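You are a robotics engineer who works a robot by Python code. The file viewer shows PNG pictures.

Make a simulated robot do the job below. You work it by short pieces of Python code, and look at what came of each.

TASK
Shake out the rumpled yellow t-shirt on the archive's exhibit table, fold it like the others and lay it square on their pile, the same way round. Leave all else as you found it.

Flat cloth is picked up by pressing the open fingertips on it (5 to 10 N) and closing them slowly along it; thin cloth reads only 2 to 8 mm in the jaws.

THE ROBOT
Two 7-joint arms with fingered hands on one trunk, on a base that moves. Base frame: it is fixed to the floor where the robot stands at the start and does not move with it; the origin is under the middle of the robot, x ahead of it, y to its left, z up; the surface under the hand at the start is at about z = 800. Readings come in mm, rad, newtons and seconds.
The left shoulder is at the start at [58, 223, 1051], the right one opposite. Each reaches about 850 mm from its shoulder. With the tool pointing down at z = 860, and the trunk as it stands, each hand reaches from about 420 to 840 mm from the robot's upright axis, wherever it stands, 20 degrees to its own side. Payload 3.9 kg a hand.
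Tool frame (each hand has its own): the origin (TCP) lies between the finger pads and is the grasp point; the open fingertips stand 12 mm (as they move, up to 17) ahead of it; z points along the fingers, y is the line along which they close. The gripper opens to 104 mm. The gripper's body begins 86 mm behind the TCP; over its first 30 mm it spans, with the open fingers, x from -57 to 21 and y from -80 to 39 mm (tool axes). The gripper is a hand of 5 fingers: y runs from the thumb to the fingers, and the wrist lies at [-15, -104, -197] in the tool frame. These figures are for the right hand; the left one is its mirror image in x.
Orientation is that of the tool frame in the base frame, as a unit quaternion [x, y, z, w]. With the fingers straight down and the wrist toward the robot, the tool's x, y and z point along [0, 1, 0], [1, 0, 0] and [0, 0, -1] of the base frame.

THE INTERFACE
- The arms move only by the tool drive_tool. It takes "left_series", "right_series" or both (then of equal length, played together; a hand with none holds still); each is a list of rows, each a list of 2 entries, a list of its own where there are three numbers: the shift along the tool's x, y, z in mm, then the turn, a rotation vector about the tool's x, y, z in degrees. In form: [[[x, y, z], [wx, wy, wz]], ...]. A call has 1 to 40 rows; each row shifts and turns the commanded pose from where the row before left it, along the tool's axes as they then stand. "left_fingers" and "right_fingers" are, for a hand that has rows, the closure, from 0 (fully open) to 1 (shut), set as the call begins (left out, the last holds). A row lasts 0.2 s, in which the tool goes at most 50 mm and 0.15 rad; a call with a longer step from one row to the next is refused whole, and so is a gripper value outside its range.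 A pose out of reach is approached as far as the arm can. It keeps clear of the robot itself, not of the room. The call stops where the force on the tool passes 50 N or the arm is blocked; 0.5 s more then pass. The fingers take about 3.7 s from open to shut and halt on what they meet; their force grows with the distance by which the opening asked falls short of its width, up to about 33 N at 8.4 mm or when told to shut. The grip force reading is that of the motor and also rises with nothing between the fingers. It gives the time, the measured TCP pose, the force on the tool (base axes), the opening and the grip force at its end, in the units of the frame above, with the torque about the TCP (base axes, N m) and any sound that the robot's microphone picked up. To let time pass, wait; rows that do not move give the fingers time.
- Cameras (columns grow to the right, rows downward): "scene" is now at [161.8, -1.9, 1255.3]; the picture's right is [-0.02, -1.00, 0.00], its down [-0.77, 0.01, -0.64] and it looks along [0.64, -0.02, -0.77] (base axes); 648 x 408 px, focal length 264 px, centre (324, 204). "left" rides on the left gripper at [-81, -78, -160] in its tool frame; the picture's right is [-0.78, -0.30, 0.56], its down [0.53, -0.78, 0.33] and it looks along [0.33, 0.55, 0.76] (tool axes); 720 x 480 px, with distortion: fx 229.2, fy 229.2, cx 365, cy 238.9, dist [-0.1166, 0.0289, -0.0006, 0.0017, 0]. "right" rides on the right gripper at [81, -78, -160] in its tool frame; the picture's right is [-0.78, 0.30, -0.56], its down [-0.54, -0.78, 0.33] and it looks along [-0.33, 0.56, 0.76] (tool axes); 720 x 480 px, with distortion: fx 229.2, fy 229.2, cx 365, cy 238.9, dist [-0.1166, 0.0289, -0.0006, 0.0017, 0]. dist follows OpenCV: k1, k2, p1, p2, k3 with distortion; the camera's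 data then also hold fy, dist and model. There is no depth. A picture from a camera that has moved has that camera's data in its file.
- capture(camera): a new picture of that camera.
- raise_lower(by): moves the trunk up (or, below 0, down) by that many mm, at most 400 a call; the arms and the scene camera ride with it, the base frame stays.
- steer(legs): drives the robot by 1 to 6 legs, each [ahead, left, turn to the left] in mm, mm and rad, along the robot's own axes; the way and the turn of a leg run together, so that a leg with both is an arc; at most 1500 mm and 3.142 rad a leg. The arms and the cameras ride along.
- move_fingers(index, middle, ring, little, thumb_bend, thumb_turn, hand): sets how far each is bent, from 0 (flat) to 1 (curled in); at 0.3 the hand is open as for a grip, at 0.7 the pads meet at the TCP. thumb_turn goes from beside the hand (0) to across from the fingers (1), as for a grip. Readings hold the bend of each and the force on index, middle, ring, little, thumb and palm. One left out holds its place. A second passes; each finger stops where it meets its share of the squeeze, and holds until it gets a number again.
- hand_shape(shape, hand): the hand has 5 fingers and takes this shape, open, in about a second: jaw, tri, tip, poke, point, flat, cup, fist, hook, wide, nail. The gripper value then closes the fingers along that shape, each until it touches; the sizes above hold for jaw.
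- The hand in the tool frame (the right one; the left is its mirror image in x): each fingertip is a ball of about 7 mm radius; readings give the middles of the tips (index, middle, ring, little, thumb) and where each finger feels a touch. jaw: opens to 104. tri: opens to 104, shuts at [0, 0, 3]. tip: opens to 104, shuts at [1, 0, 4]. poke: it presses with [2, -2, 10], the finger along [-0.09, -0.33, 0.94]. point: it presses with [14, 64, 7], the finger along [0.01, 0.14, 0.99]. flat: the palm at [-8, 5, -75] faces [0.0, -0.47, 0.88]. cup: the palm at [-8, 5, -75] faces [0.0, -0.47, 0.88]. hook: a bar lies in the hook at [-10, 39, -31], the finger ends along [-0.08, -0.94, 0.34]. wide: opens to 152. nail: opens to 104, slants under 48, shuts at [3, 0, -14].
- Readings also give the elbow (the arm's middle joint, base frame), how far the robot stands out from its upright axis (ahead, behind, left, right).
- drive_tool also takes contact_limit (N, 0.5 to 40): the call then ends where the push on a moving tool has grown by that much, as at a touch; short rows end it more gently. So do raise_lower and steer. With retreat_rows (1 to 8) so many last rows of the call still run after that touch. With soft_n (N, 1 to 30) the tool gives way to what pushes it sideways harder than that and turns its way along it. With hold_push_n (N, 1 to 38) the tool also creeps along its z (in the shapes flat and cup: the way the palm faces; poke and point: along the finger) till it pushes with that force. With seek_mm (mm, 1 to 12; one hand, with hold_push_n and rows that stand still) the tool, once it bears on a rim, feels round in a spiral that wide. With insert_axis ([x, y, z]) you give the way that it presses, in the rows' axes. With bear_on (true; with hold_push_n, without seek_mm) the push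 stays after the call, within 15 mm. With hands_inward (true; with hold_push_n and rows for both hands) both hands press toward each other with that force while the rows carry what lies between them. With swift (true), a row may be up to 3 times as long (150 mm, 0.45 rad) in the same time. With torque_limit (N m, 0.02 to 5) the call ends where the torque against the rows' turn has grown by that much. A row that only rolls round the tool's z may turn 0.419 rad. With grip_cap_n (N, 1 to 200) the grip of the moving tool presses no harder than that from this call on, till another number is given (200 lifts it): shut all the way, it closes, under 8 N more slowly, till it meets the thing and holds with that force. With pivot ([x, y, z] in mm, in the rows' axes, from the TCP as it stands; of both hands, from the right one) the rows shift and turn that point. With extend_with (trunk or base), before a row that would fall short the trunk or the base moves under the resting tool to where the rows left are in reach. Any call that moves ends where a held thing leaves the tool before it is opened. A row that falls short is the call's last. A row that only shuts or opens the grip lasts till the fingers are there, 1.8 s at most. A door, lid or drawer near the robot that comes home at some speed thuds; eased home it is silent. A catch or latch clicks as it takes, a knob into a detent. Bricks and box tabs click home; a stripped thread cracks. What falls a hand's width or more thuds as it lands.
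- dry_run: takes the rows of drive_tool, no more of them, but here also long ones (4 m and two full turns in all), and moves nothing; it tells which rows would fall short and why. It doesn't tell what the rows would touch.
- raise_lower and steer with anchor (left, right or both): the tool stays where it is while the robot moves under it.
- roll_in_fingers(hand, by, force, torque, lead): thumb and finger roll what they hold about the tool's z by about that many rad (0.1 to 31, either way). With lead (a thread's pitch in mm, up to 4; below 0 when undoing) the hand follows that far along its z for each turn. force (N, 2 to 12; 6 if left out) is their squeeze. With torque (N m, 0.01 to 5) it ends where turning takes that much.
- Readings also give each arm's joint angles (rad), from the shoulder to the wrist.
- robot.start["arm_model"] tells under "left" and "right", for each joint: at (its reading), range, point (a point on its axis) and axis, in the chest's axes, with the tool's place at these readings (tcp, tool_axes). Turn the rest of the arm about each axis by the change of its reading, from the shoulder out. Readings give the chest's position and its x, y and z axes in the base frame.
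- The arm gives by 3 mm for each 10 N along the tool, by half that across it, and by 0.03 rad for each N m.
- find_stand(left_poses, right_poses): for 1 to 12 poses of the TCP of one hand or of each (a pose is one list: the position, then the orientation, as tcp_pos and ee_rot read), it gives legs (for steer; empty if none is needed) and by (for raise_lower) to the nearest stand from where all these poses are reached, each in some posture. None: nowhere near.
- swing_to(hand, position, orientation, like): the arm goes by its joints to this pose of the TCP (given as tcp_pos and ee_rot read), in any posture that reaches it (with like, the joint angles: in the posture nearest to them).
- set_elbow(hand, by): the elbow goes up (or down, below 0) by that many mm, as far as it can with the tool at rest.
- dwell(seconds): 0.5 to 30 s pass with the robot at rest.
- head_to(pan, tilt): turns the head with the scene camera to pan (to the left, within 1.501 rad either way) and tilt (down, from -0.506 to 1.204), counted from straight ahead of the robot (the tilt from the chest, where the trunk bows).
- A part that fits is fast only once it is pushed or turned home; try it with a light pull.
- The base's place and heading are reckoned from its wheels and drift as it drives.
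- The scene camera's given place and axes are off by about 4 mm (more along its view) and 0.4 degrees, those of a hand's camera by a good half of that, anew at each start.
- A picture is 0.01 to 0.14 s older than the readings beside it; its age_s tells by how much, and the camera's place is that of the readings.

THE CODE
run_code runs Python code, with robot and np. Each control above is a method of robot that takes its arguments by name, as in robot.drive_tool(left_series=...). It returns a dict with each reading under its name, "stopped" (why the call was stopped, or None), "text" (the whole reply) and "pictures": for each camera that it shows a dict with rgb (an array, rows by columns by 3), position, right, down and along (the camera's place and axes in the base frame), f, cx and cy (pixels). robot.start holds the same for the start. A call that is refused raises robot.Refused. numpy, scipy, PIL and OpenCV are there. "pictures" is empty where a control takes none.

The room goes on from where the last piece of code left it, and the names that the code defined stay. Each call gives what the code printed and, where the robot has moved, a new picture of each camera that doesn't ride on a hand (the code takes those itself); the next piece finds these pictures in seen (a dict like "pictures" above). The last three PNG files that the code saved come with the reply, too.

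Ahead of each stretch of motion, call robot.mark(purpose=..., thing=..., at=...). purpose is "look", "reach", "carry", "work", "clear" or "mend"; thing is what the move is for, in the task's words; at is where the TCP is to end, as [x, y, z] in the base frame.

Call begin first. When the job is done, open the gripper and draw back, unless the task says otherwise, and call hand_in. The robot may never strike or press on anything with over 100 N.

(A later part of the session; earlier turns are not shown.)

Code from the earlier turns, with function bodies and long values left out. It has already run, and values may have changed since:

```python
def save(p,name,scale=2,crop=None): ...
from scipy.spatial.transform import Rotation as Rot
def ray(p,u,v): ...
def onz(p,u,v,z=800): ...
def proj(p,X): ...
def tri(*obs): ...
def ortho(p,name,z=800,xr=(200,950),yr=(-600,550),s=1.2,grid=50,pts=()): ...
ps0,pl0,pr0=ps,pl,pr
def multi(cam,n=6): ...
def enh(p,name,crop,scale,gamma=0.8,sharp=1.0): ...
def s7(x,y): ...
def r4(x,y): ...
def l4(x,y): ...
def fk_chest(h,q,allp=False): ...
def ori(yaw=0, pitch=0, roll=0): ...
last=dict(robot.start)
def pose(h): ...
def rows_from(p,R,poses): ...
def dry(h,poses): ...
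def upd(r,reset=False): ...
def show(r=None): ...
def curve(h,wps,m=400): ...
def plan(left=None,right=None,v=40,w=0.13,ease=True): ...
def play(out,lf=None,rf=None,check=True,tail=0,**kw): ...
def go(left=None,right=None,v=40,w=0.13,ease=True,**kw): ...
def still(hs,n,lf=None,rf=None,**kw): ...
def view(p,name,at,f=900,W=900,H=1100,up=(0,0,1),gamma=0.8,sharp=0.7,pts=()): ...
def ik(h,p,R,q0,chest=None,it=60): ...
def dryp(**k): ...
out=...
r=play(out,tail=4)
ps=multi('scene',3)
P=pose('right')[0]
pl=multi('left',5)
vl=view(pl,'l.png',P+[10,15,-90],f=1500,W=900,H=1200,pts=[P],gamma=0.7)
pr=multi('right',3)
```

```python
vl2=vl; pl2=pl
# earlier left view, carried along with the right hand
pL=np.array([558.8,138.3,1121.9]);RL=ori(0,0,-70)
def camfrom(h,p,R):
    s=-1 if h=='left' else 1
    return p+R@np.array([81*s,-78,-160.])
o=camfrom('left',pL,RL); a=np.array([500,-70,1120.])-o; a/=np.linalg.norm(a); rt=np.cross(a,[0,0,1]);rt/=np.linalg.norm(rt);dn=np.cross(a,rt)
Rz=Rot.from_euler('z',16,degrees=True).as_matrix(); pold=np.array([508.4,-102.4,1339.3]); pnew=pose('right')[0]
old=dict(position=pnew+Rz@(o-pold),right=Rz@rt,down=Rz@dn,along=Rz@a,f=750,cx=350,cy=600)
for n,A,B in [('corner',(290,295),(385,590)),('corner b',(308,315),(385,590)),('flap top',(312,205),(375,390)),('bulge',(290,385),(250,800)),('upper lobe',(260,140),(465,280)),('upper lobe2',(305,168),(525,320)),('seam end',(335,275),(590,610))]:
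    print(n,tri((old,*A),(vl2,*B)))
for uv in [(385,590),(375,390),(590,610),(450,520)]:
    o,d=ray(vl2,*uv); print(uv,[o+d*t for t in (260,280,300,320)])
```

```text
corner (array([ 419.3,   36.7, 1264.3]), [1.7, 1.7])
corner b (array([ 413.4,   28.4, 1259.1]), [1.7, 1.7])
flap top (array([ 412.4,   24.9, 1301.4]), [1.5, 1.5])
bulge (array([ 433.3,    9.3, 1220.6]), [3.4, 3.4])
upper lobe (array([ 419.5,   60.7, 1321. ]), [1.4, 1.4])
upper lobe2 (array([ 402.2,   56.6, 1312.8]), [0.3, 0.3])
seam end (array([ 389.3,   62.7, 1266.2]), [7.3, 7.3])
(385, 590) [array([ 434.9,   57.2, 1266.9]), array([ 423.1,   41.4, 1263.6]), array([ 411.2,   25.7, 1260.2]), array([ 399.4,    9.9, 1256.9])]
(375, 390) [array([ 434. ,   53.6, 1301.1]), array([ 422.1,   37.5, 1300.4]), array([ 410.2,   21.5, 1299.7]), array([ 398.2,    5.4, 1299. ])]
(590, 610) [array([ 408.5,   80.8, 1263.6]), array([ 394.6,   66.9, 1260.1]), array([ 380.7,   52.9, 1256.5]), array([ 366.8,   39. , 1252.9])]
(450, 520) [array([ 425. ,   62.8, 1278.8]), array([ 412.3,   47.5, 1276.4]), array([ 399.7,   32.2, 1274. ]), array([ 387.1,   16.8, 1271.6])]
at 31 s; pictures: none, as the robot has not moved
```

```python
n_=np.array([.77,.63,0]);n_/=np.linalg.norm(n_);e_=np.array([n_[1],-n_[0],0]);d_=np.array([0,0,-1.])
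def flapR(phi,t):
    phi,t=np.radians([phi,t]); g=np.cos(phi)*e_+np.sin(phi)*d_
    z=-np.cos(t)*n_-np.sin(t)*g; y=-np.sin(t)*n_+np.cos(t)*g
    return np.array([np.cross(y,z),y,z]).T
for phi in (0,30,45,60,90):
  for t in (25,35,45,55):
    R=flapR(phi,t); G=np.array([412,36,1270.])
    n,res=dryp(left=[(G-70*R[:,2],R),(G,R)]); print(phi,t,res[0][:150],res[-1])
```

```text
0 25 left hand would fall short: row 4 (row 4: joint 5, 6 at its end (1 is at the shoulder); short by 16.0 mm and 0.087 rad; another posture of the arm rea ('left', [2.97, -0.14, 0.1, 0.03, 2.78, -2.01, -2.93], np.float64(3.217))
0 35 left hand would fall short: row 3, 4, 5 (row 3: joint 6 at its end (1 is at the shoulder); short by 23.0 mm and 0.122 rad; another posture of the arm  ('left', [1.36, 0.2, -0.91, 0.83, 2.66, -1.94, 0.29], np.float64(0.0))
0 45 left hand would fall short: row 3, 4, 5, 6 (row 3: joint 4, 6 at its end (1 is at the shoulder); short by 25.0 mm and 0.14 rad; the last pose is in re ('left', [1.5, 0.08, -1.21, 0.55, 2.86, -2.01, 0.15], np.float64(0.187))
0 55 left hand would fall short: row 3, 4, 5, 6, 7, 8 (row 3: joint 6 at its end (1 is at the shoulder); short by 25.0 mm and 0.14 rad; no clear posture re ('left', [1.58, -0.17, -1.1, 0.11, 2.74, -2.01, 0.08], np.float64(0.468))
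30 25 left hand would fall short: row 5 (row 5: joint 5, 6 at its end (1 is at the shoulder); short by 7.0 mm and 0.052 rad; another posture of the arm reac ('left', [1.34, 0.38, -1.0, 1.07, 2.64, -1.74, 0.8], np.float64(0.0))
30 35 left hand would fall short: row 3, 4, 5, 6 (row 3: joint 6 at its end (1 is at the shoulder); short by 8.0 mm and 0.087 rad; another posture of the ar ('left', [1.33, 0.25, -0.94, 0.9, 2.66, -1.92, 0.8], np.float64(0.0))
30 45 left hand would fall short: row 3, 4, 5, 6, 7 (row 3: joint 6 at its end (1 is at the shoulder); short by 13.0 mm and 0.122 rad; the last pose is in r ('left', [1.4, 0.16, -1.13, 0.72, 2.86, -2.01, 0.71], np.float64(0.078))
30 55 left hand would fall short: row 3, 4, 5, 6, 7, 8 (row 3: joint 6 at its end (1 is at the shoulder); short by 17.0 mm and 0.14 rad; the last pose is in ('left', [1.47, -0.09, -1.1, 0.21, 2.86, -2.01, 0.67], np.float64(0.542))
45 25 left hand would fall short: row 6 (row 6: joint 5, 6 at its end (1 is at the shoulder); short by 17.0 mm and 0.14 rad; another posture of the arm reac ('left', [1.46, 0.43, -1.24, 1.07, 2.79, -1.73, 0.95], np.float64(0.0))
45 35 left hand would fall short: row 4, 5, 6, 8 (row 4: joint 6 at its end (1 is at the shoulder); short by 10.0 mm and 0.14 rad; another posture of the ar ('left', [1.7, -0.4, -1.47, 0.03, 2.85, -2.01, 0.29], np.float64(0.844))
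45 45 left hand would fall short: row 3, 4, 5, 6, 7, 8 (row 3: joint 6 at its end (1 is at the shoulder); short by 6.0 mm and 0.07 rad; another posture of t ('left', [1.35, 0.22, -1.09, 0.82, 2.86, -2.01, 0.99], np.float64(0.01))
45 55 left hand would fall short: row 3, 4, 5, 6, 7, 8, 9 (row 3: joint 4, 6 at its end (1 is at the shoulder); short by 10.0 mm and 0.105 rad; the last pos ('left', [1.3, 0.1, -0.98, 0.69, 2.86, -2.01, 1.05], np.float64(0.187))
60 25 left hand would fall short: row 6, 8 (row 6: joint 5, 6 at its end (1 is at the shoulder); short by 7.0 mm and 0.07 rad; another posture of the arm re ('left', [1.53, 0.45, -1.37, 1.07, 2.86, -1.76, 1.15], np.float64(0.0))
60 35 left hand would fall short: row 4, 5, 7, 8 (row 4: joint 6 at its end (1 is at the shoulder); short by 4.0 mm and 0.087 rad; another posture of the ar ('left', [1.41, 0.36, -1.21, 0.99, 2.86, -1.87, 1.2], np.float64(0.0))
60 45 left hand would fall short: row 4, 5, 6, 7, 8, 9, 10 (row 4: joint 6 at its end (1 is at the shoulder); short by 7.0 mm and 0.14 rad; another posture  ('left', [2.11, -0.4, -1.24, 0.03, 2.86, -2.01, 0.45], np.float64(1.441))
60 55 left hand would fall short: row 4, 5, 6, 7, 8, 9, 10, 11 (row 4: joint 6 at its end (1 is at the shoulder); short by 9.0 mm and 0.122 rad; another pos ('left', [1.2, 0.17, -0.9, 0.87, 2.86, -2.01, 1.37], np.float64(0.027))
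90 25 left hand would fall short: row 8, 10 (row 8: joint 5, 6 at its end (1 is at the shoulder); short by 6.0 mm and 0.105 rad; another posture of the arm  ('left', [1.56, 0.43, -1.39, 1.05, 2.86, -1.87, 1.66], np.float64(0.0))
90 35 left hand would fall short: row 7, 9, 10 (row 7: joint 5, 6 at its end (1 is at the shoulder); short by 3.0 mm and 0.07 rad; another posture of the ar ('left', [1.39, 0.42, -1.19, 1.07, 2.86, -1.87, 1.75], np.float64(0.0))
90 45 left hand would fall short: row 5, 6, 7, 8, 9, 10 (row 5: joint 6 at its end (1 is at the shoulder); short by 3.0 mm and 0.105 rad; another posture of ('left', [1.24, 0.38, -1.0, 1.1, 2.86, -1.84, 1.84], np.float64(0.0))
90 55 left hand would fall short: row 5, 6, 7, 8, 9, 10, 11, 12, 13 (row 5: joint 6 at its end (1 is at the shoulder); short by 4.0 mm and 0.122 rad; anothe ('left', [1.08, 0.33, -0.83, 1.15, 2.86, -1.8, 1.93], np.float64(0.0))
at 31 s; pictures: scene
```

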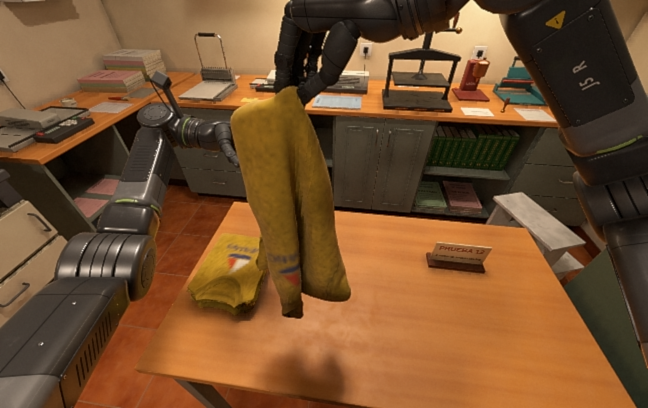

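```python
RG=ori(-56,0,-76); G=np.array([397,41,1276.])
robot.mark(purpose='reach',thing='second hem corner of the yellow t-shirt',at=G.tolist())
print(dryp(left=[(G-55*RG[:,2],RG),(G,RG)]))
r=go(left=[(G-55*RG[:,2],RG)],lf=0.45,v=20,tail=2)
pl=multi('left',4)
vl3=view(pl,'l.png',[405,45,1275],f=1100,W=1000,H=1000,pts=[(417,34,1262),(412,25,1301),(392,64,1260),G],gamma=0.7)
print(pl['position'],last['left_fingertips'])
```

```text
(6, ['every row is in reach', ('left', [1.02, 0.18, -0.18, 1.48, 1.89, -1.76, 0.71], np.float64(0.0))])
left [ 439.2   69.7 1291.9] err [-2.  -1.1  2.6] F [-0.4  0.2 -0.1] w 55.9 g 0.0 [0.0, 0.0, 0.1, 0.0, 0.0, 0.0] q [1.162, 0.253, -0.243, 1.237, 1.967, -1.796, 0.59]
right [ 399.9   29.1 1350.5] err [-0.1 -0.9  0.5] F [ 0.   0.1 -0.4] w 0.0 g 33.3 [0.0, 0.0, 0.1, 0.0, 0.1, 0.0] q [1.634, 0.499, -0.819, 1.824, -1.518, 1.206, -2.833]
t 33.0 chest [-25.8, 0.1, 1241.5]
[ 508.9  209.8 1408.6] [[-6.4, 35.6, 4.1], [11.1, 35.6, 4.1], [26.8, 36.1, -0.7], [43.2, 38.4, -12.8], [-0.3, -35.4, 2.9]]
at 33 s; pictures: scene, l.png
```

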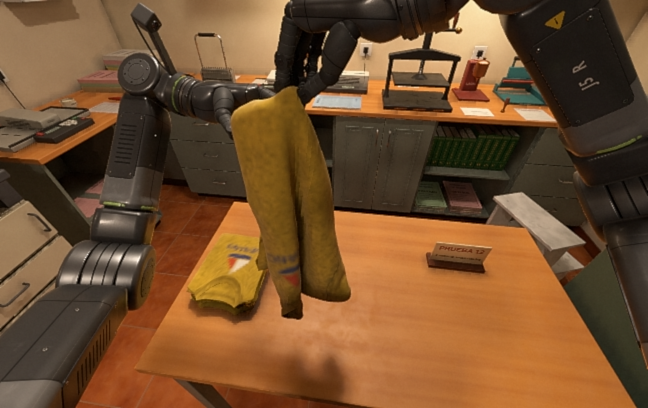

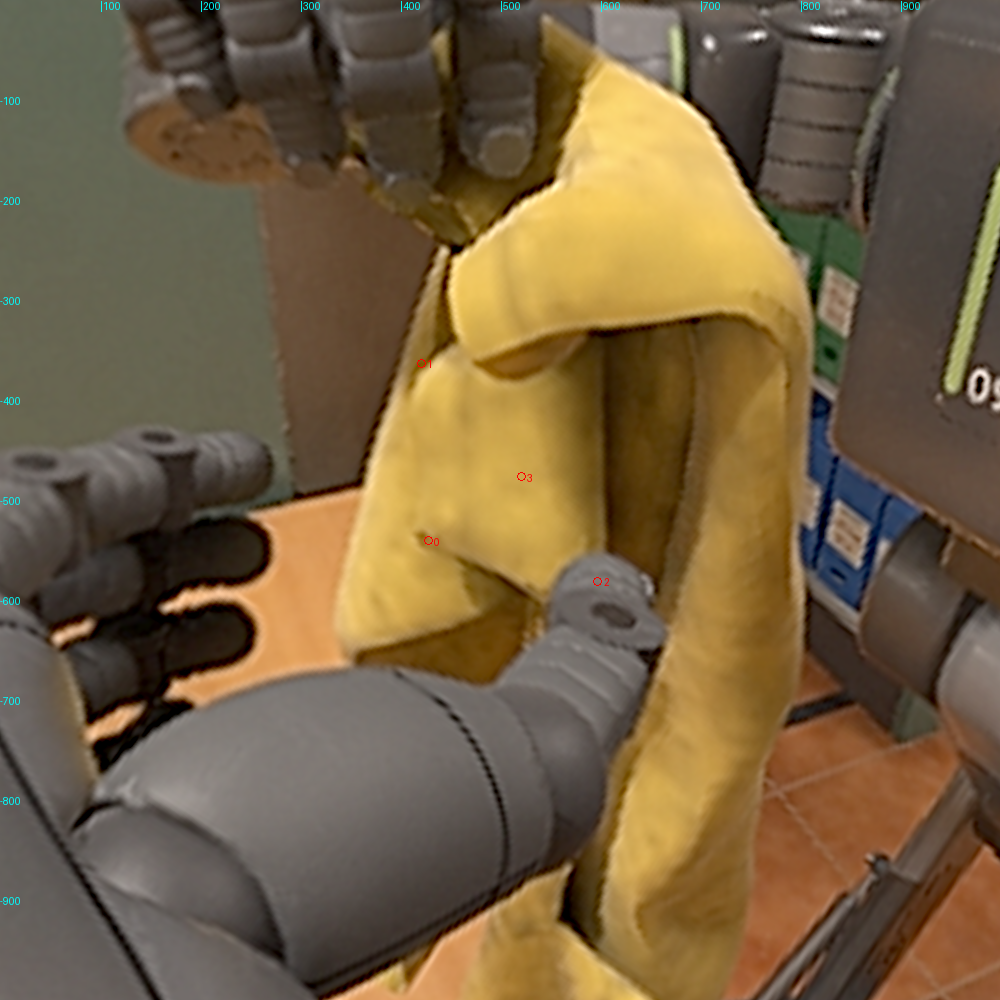

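```python
for n,A,B in [('corner',(385,592),(415,533)),('flap top',(373,395),(412,385)),('seam mid',(560,607),(545,597)),('bulge',(272,800),(352,660)),('lobe',(468,280),(472,365)),('lobe2',(525,320),(520,378)),('flap right edge',(580,400),(603,420)),('arch',(750,185),(775,318))]:
    print(n,tri((vl2,*A),(vl3,*B)))
tips=np.array(last['left_fingertips'])
for G in [np.array([397,41,1276.]),np.array([402,38,1274.])]:
    T=G+tips@RG.T; print(T)
v=view(pl2,'l.png',[405,45,1275],f=1500,W=900,H=900,pts=list(T),gamma=0.7)
```

```text
corner (array([ 417.1,   31. , 1261.6]), [1.6, 1.6])
flap top (array([ 416.7,   29.4, 1299.2]), [0.1, 0.1])
seam mid (array([ 405.1,   66.7, 1262.4]), [2.2, 2.2])
bulge (array([ 430.7,   14.1, 1217.5]), [0.7, 0.7])
lobe (array([ 421.5,   62.9, 1319.7]), [0.4, 0.4])
lobe2 (array([ 410.1,   62.9, 1313.4]), [1.7, 1.7])
flap right edge (array([ 391.2,   60.6, 1298.4]), [0.5, 0.5])
arch (array([ 388.4,   97.7, 1334.5]), [1.1, 1.1])
[[ 412.3    8.4 1281.2]
 [ 415.8   10.8 1264.2]
 [ 423.1   15.1 1250.2]
 [ 437.4   22.  1237.2]
 [ 374.8   68.7 1275.6]]
[[ 417.3    5.4 1279.2]
 [ 420.8    7.8 1262.2]
 [ 428.1   12.1 1248.2]
 [ 442.4   19.  1235.2]
 [ 379.8   65.7 1273.6]]
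at 33 s; pictures: l.png
```

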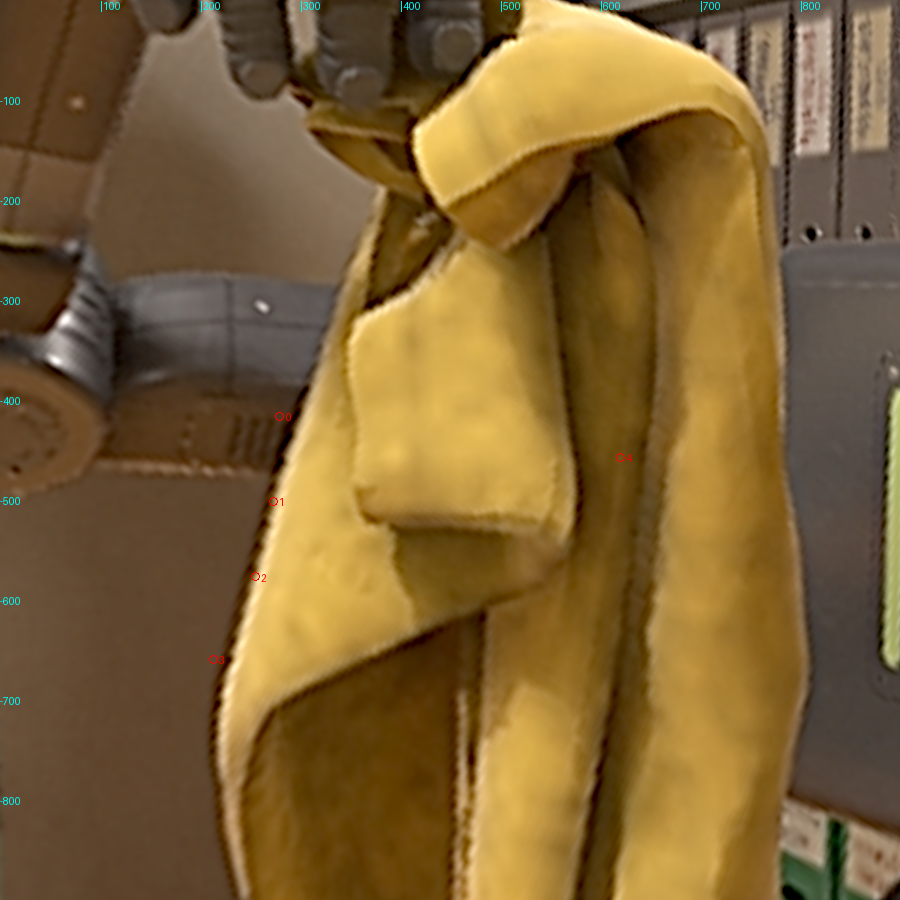

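```python
G=np.array([402,46,1272.])
r=go(left=[(G,RG)],lf=0.53,v=12,tail=1)
pl=multi('left',2); v1=view(pl,'l0.png',[405,45,1275],f=900,W=900,H=900,gamma=0.7)
r=still(['left'],10,lf=1.0)
pl=multi('left',2); v2=view(pl,'l.png',[405,45,1275],f=900,W=900,H=900,gamma=0.7)
```

```text
left [ 400.1   44.3 1273.8] err [-1.9 -1.7  1.8] F [-0.1  0.  -0.2] w 49.0 g 0.1 [0.1, 0.0, 0.0, 0.0, 0.1, 0.0] q [1.035, 0.246, -0.246, 1.471, 1.957, -1.712, 0.682]
right [ 399.8   28.9 1350.6] err [-0.2 -1.1  0.6] F [ 0.   0.2 -0.5] w 0.0 g 33.1 [0.0, 0.1, 0.0, 0.0, 0.0, 0.0] q [1.634, 0.499, -0.819, 1.824, -1.518, 1.206, -2.833]
t 34.4 chest [-26.0, -0.1, 1241.5]
left [ 400.3   44.6 1273.9] err [-1.7 -1.4  1.9] F [-0.3 -0.1 -0.3] w 0.0 g 32.7 [0.1, 0.1, 0.1, 0.1, 0.0, 0.1] q [1.035, 0.246, -0.246, 1.471, 1.957, -1.712, 0.682]
right [ 399.8   29.  1350.6] err [-0.2 -1.   0.6] F [ 0.1  0.  -0.4] w 0.0 g 33.2 [0.0, 0.1, 0.0, 0.0, 0.0, 0.0] q [1.634, 0.499, -0.819, 1.824, -1.518, 1.206, -2.833]
t 40.0 chest [-26.0, 0.0, 1241.5]
at 40 s; pictures: scene, l0.png, l.png
```

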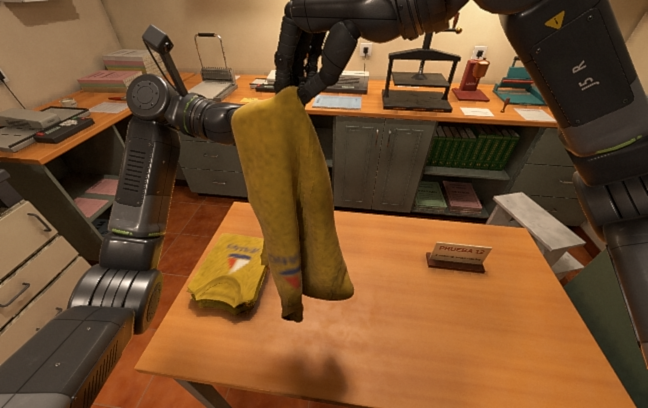

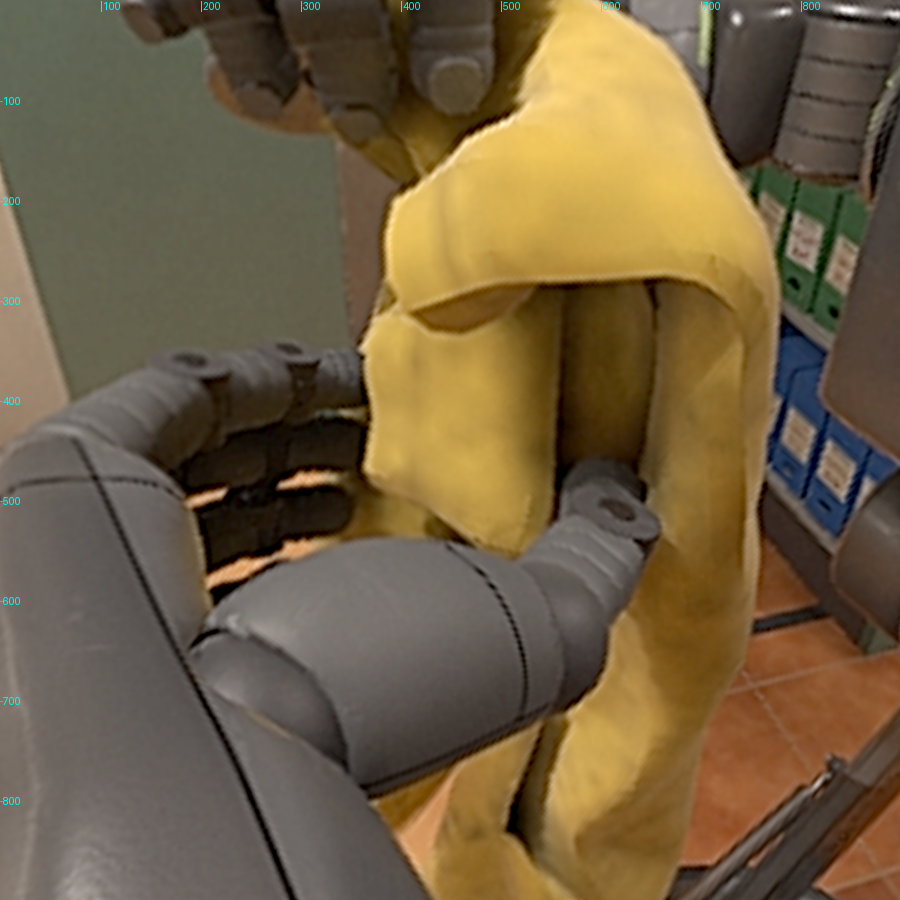

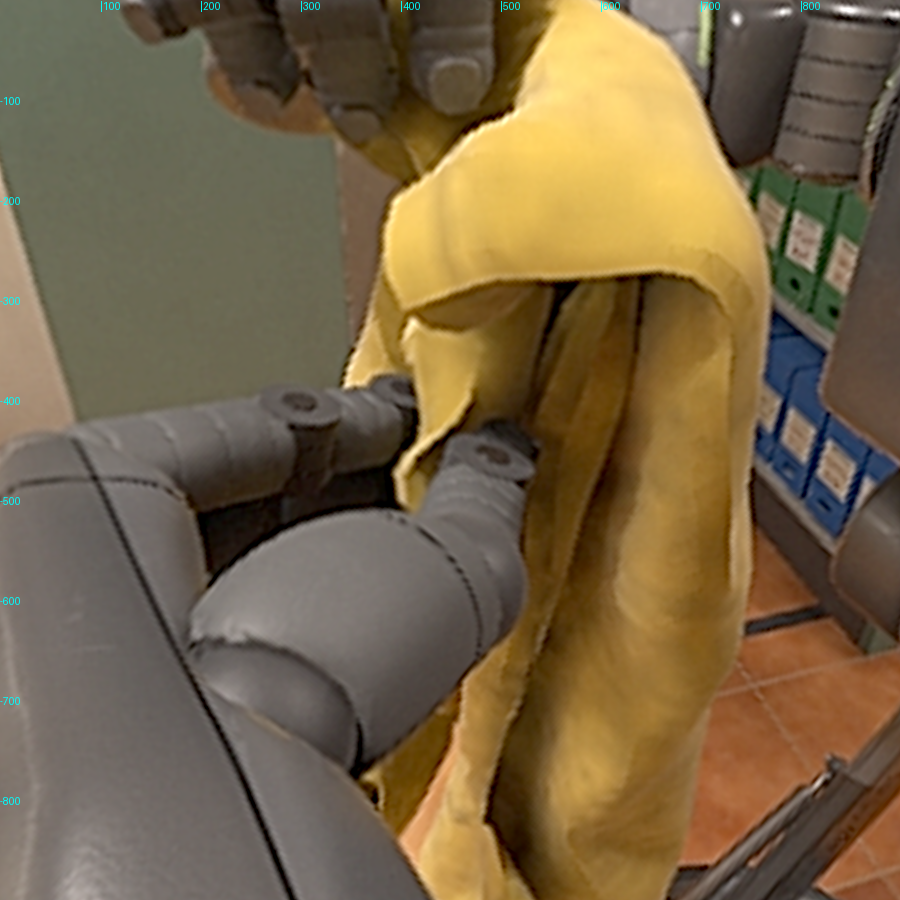

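```python
robot.mark(purpose='work',thing='yellow t-shirt, spread by its hem corners',at=[490,40,1330])
k=dict(left=[((455,65,1290),ori(-45,0,-62)),((500,45,1330),ori(-15,10,-25))],right=[((410,-25,1345),ori(55,26)),((475,-115,1335),ori(42,25))],v=25,w=0.11)
print(dryp(**k))
r=go(**k,tail=3)
ps=multi('scene',2);pl=multi('left',2);pr=multi('right',2)
vs=view(ps,'s.png',(490,-40,1150),f=900,W=900,H=1100)
vl=view(pl,'l.png',(490,-20,1270),f=500,W=900,H=900,gamma=0.7)
vr=view(pr,'r.png',(490,-50,1270),f=500,W=900,H=900,gamma=0.7)
```

```text
(12, ['every row is in reach', ('left', [1.52, 0.38, -0.63, 1.67, 1.12, -1.69, 0.94], np.float64(0.0)), ('right', [1.62, 0.79, -0.83, 1.85, -1.69, 1.28, -2.79], np.float64(0.0))])
left [ 496.8   37.6 1332. ] err [-3.2 -7.4  2. ] F [ -2.  -14.8  -0.5] w 0.0 g 32.7 [0.0, 0.0, 0.0, 0.0, 0.0, 0.1] q [1.527, 0.37, -0.625, 1.684, 1.117, -1.693, 0.96]
right [ 474.2 -111.8 1334.9] err [-0.8  3.2 -0.1] F [ 1.7 14.6  0. ] w 0.0 g 32.7 [0.0, 0.0, 0.0, 0.1, 0.1, 0.0] q [1.62, 0.782, -0.826, 1.854, -1.679, 1.285, -2.789]
t 43.0 chest [-26.2, -0.6, 1241.5]
at 45 s; pictures: scene, s.png, l.png, r.png
```

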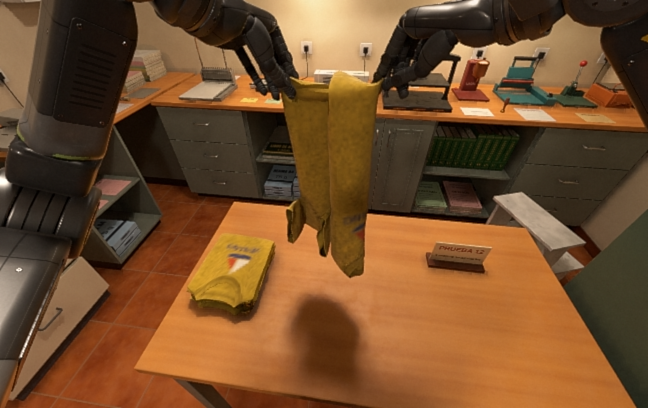

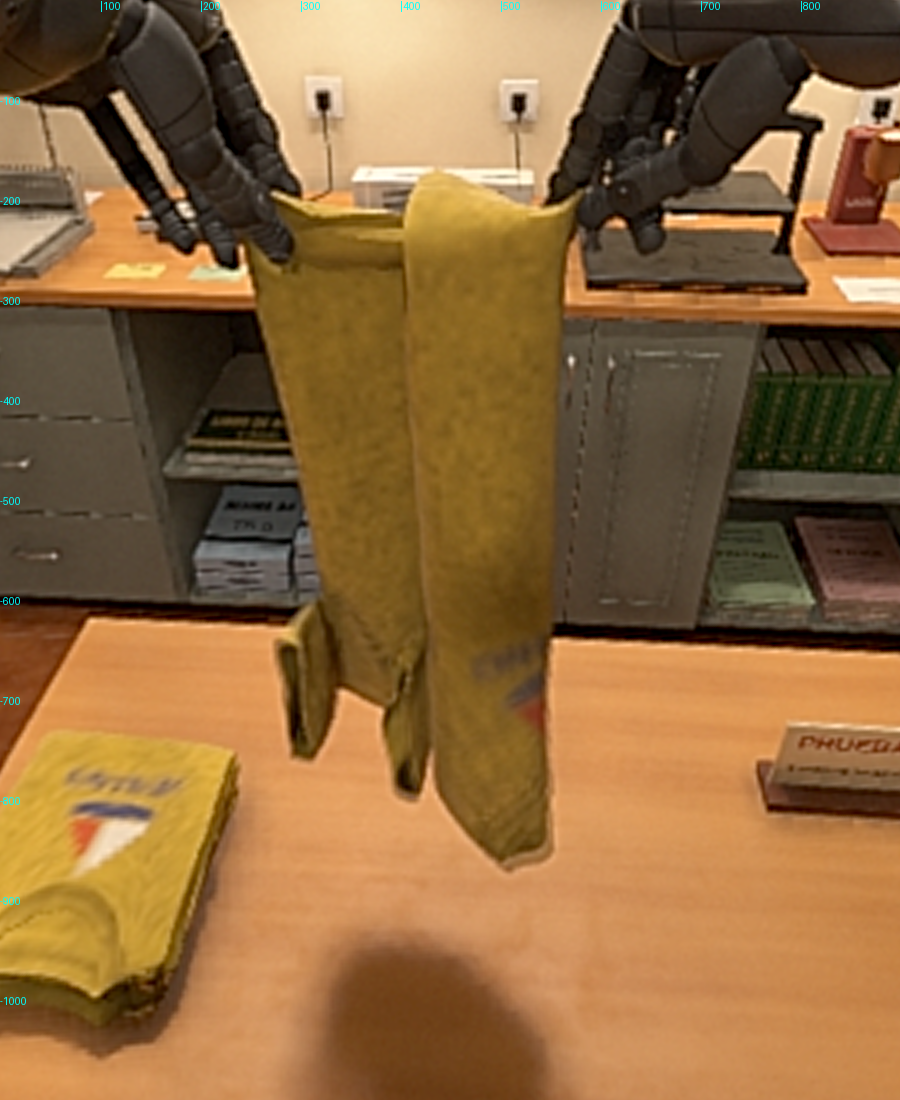

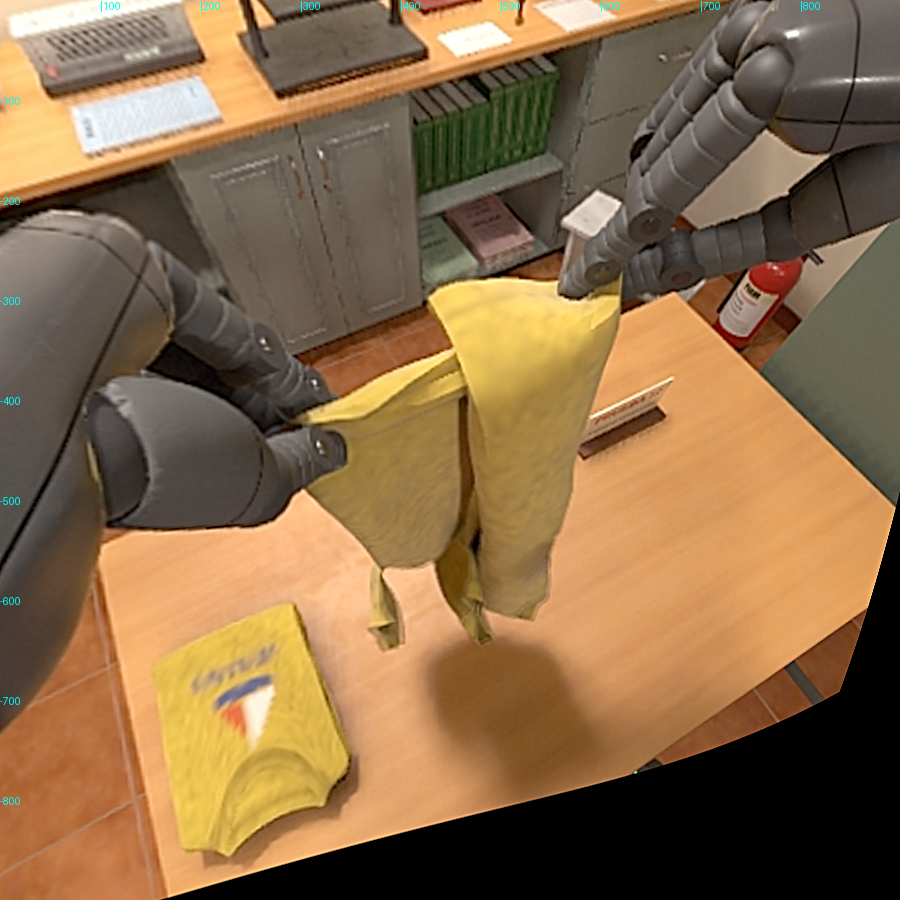

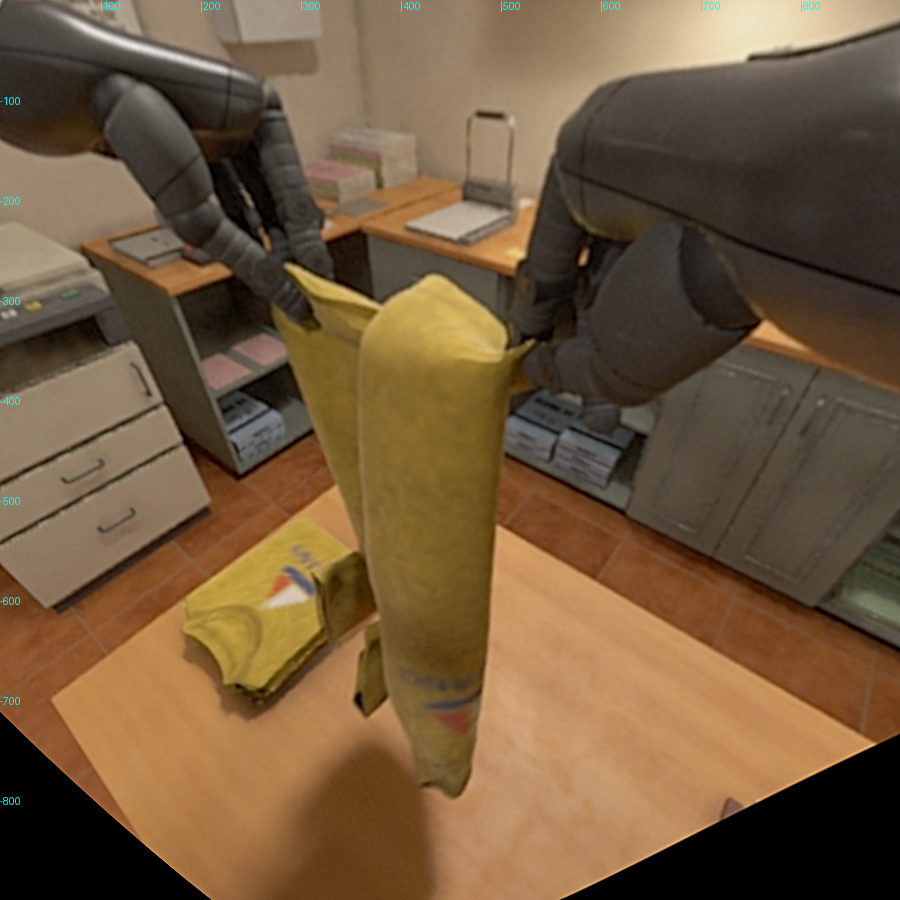

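```python
ps=multi('scene',1);pl=multi('left',2);pr=multi('right',2)
vs=view(ps,'s.png',(490,-40,1130),f=1300,W=700,H=1300,gamma=0.65)
vl=view(pl,'l.png',(490,-20,1260),f=1100,W=900,H=1100,gamma=0.9)
vr=view(pr,'r.png',(490,-50,1250),f=900,W=800,H=1300,gamma=0.65)
```

```text
at 45 s; pictures: s.png, l.png, r.png
```

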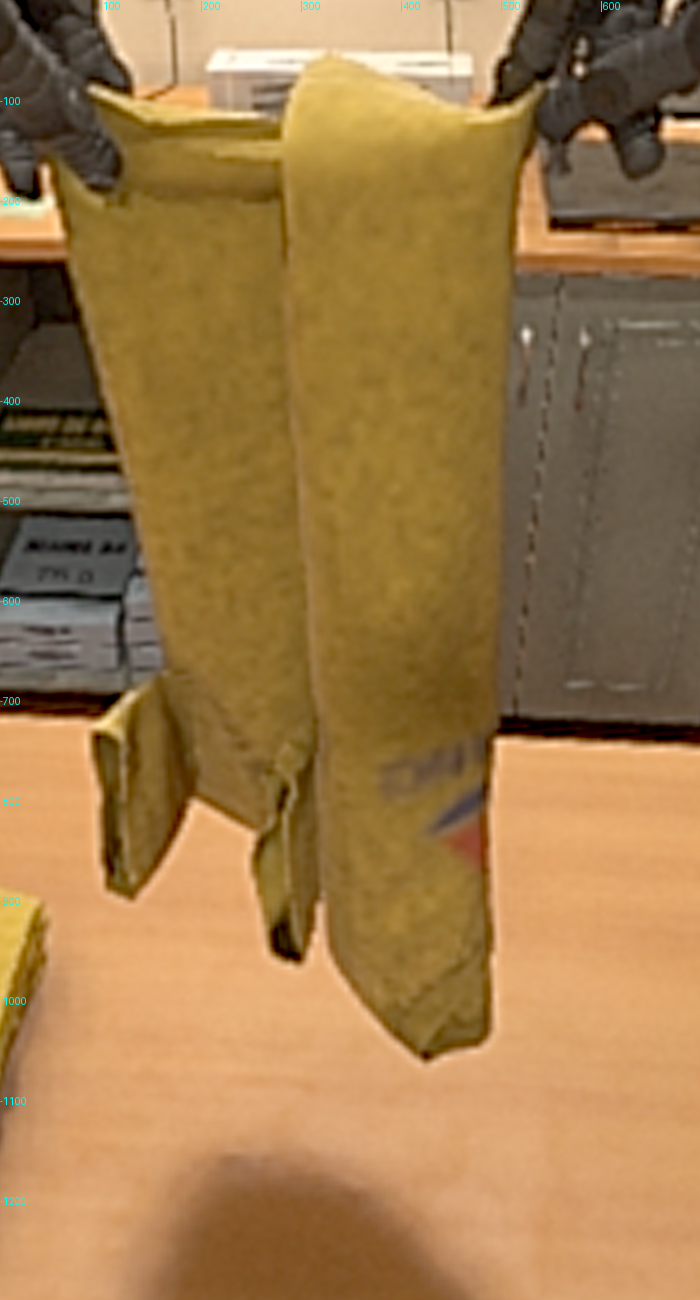

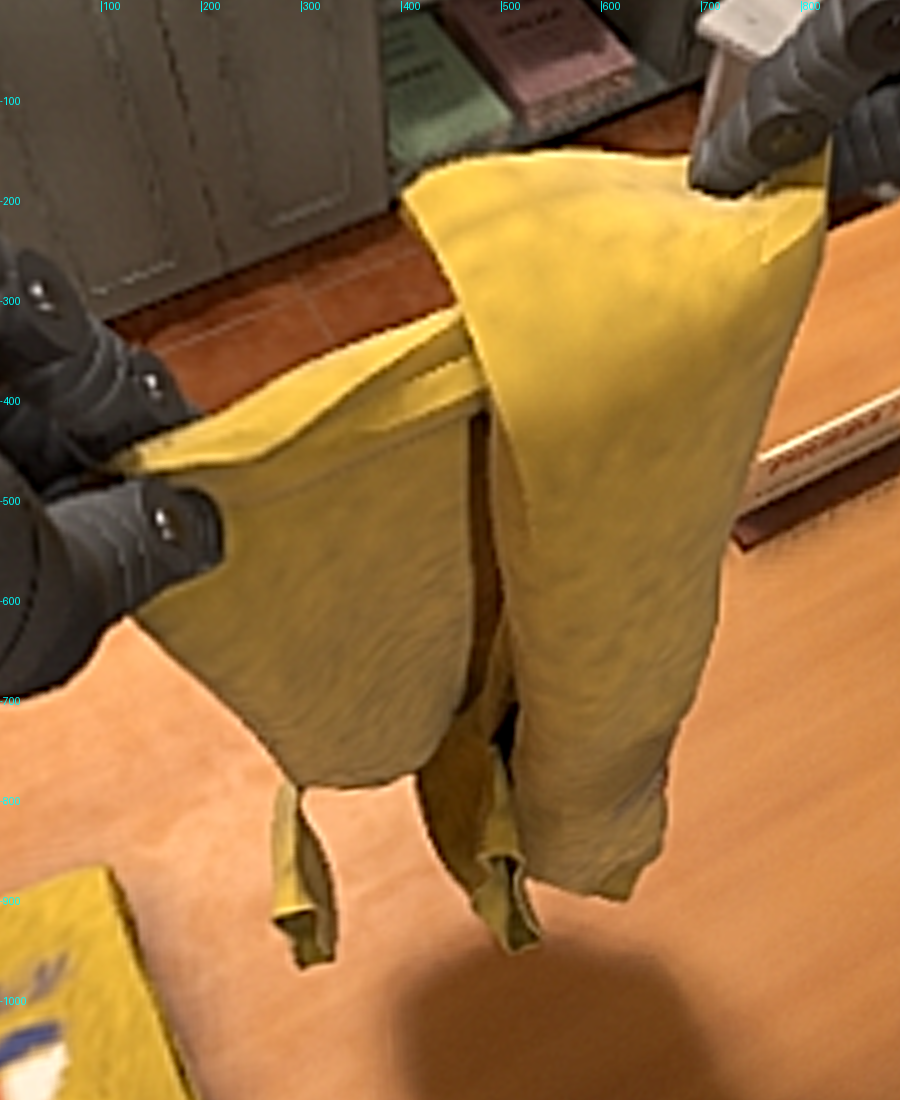

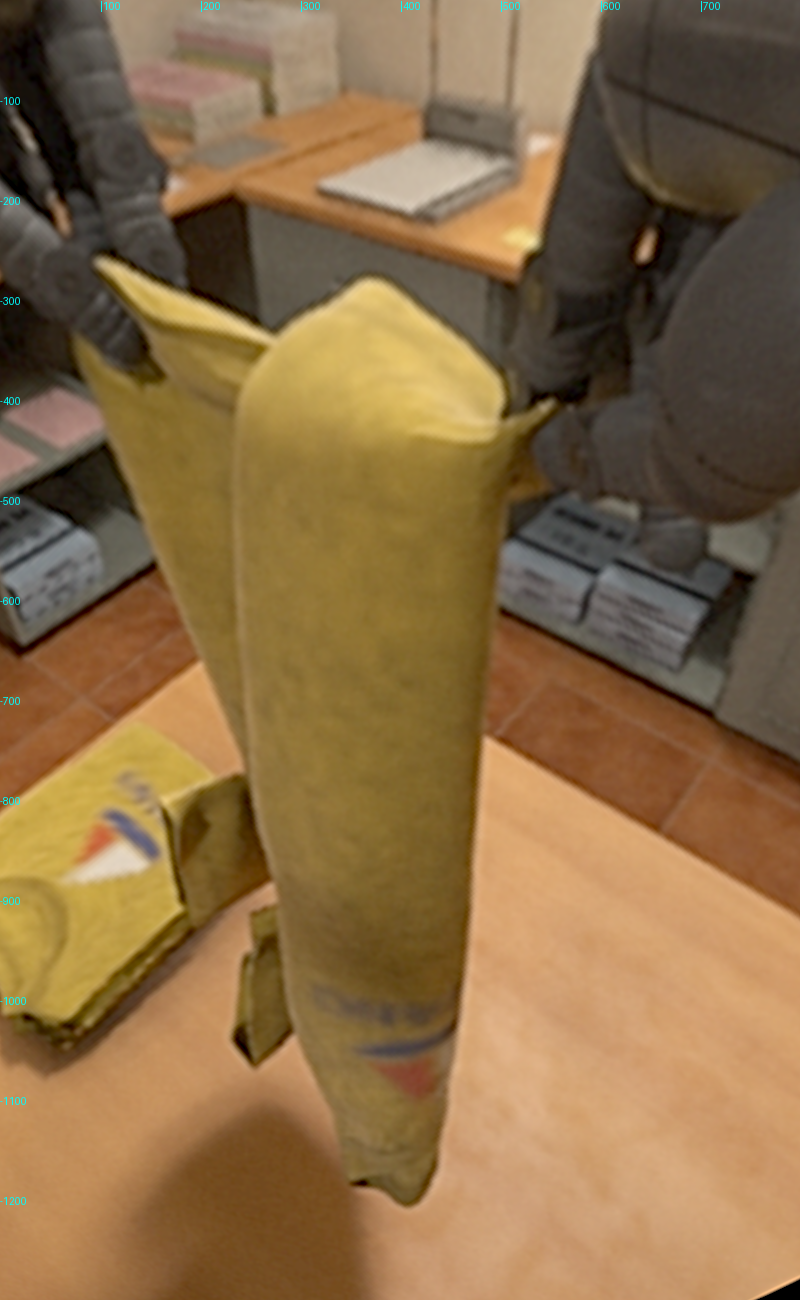

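```python
for n,obs in [('lobe tip',[(vs,330,55),(vl,405,198),(vr,365,278)]),
 ('collar',[(vs,428,1058),(vr,412,1203)]),
 ('sleeveA bottom',[(vs,122,897),(vl,305,965),(vr,190,928)]),
 ('sleeveA cuff top',[(vs,93,733),(vl,275,912),(vr,163,802)]),
 ('sleeveA underarm',[(vs,165,675),(vr,245,775)]),
 ('sleeveB bottom',[(vs,290,962),(vl,522,950),(vr,253,1065)]),
 ('logo tip',[(vs,482,875),(vr,432,1100)]),]:
    print(n,tri(*obs))
for uv in [(436,243),(493,248),(427,253),(428,265),(484,272)]: print(uv,onz(ps,*uv))
print(onz(ps0,458,183),onz(ps0,460,199))
print(tri((ps0,478,164),(ps,436,243)))
```

```text
lobe tip (array([ 511.6,  -30.4, 1351.9]), [5.3, 3.3, 2.8])
collar (array([438.1, -81.2, 910.8]), [8.9, 8.9])
sleeveA bottom (array([ 472.1,   65.5, 1007. ]), [2.5, 3.7, 5.2])
sleeveA cuff top (array([ 477. ,   65. , 1106.6]), [1.2, 2.6, 1.9])
sleeveA underarm (array([ 501.3,   37.2, 1114.7]), [1.6, 1.6])
sleeveB bottom (array([ 424.5,   -8.5, 1015.8]), [0.8, 0.9, 0.9])
logo tip (array([ 443.3,  -91.9, 1041.3]), [0.1, 0.1])
(436, 243) [ 639.4 -380.4  800. ]
(493, 248) [ 614.5 -555.6  800. ]
(427, 253) [ 599.4 -338.   800. ]
(428, 265) [ 554.1 -326.6  800. ]
(484, 272) [ 525.7 -483.4  800. ]
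[ 600.  -336.3  800. ] [ 549.3 -323.2  800. ]
(array([ 557.9, -324.3,  897.4]), [0.8, 0.8])
at 45 s; pictures: none, as the robot has not moved
```

```python
robot.mark(purpose='mend',thing='yellow t-shirt: free the doubled hem from the right hand',at=[480,-300,1380])
k=dict(left=[((500,-20,1405),ori(-15,20,-30))],right=[((478,-150,1405),ori(35,25))],v=30)
print(dryp(**k)); r=go(**k)
r=still(['right'],1,rf=0.45)
k=dict(right=[((470,-205,1425),ori(30,25)),((470,-300,1330),ori(10,20,40))],v=30)
print(dryp(**k)); r=go(**k,rf=0.3,tail=5)
ps=multi('scene',1);pl=multi('left',1);pr=multi('right',1)
vs=view(ps,'s.png',(500,-20,1150),f=1000,W=800,H=1200,gamma=0.65)
vl=view(pl,'l.png',(500,-20,1250),f=600,W=900,H=900,gamma=0.8)
vr=view(pr,'r.png',(500,-20,1150),f=800,W=800,H=1200,gamma=0.65)
```

```text
(4, ['every row is in reach', ('left', [1.66, 0.23, -0.66, 1.6, 0.97, -1.63, 1.11], np.float64(0.0)), ('right', [1.79, 0.76, -0.82, 1.7, -1.68, 1.43, -2.77], np.float64(0.0))])
left [ 497.4  -23.5 1407.1] err [-2.6 -3.5  2.1] F [-0.7 -2.  -0.2] w 0.0 g 33.4 [0.1, 0.0, 0.0, 0.0, 0.0, 0.0] q [1.667, 0.222, -0.653, 1.607, 0.965, -1.641, 1.11]
right [ 478.3 -152.3 1405.4] err [ 0.3 -2.3  0.4] F [0.2 2.2 0.1] w 0.0 g 32.4 [0.0, 0.1, 0.0, 0.0, 0.0, 0.0] q [1.796, 0.759, -0.813, 1.695, -1.67, 1.436, -2.777]
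t 46.7 chest [-26.4, -1.4, 1241.4]
left [ 497.9  -22.8 1406.5] err [-2.1 -2.8  1.5] F [-0.2  0.2 -0.6] w 0.0 g 32.7 [0.1, 0.0, 0.0, 0.1, 0.1, 0.0] q [1.663, 0.223, -0.649, 1.609, 0.967, -1.639, 1.108]
right [ 477.9 -150.4 1406.1] err [-0.1 -0.4  1.1] F [0.1 0.1 0.1] w 56.9 g 0.1 [0.0, 0.0, 0.0, 0.0, 0.0, 0.1] q [1.799, 0.756, -0.815, 1.695, -1.67, 1.44, -2.773]
t 48.9 chest [-26.2, -1.1, 1241.5]
(9, ['every row is in reach', ('right', [1.37, 1.27, -0.65, 1.79, -1.42, 1.15, -2.38], np.float64(0.0))])
left [ 497.8  -23.1 1406.5] err [-2.2 -3.1  1.5] F [-0.4  0.1 -0.2] w 0.0 g 33.0 [0.0, 0.0, 0.0, 0.1, 0.1, 0.0] q [1.662, 0.225, -0.649, 1.607, 0.967, -1.639, 1.107]
right [ 470.4 -300.7 1330.7] err [ 0.4 -0.7  0.7] F [-0.2  0.1  0.4] w 73.0 g 0.0 [0.0, 0.1, 0.0, 0.1, 0.0, 0.0] q [1.375, 1.265, -0.644, 1.792, -1.426, 1.162, -2.381]
t 52.4 chest [-26.9, -2.1, 1241.4]
at 53 s; pictures: scene, s.png, l.png, r.png
```

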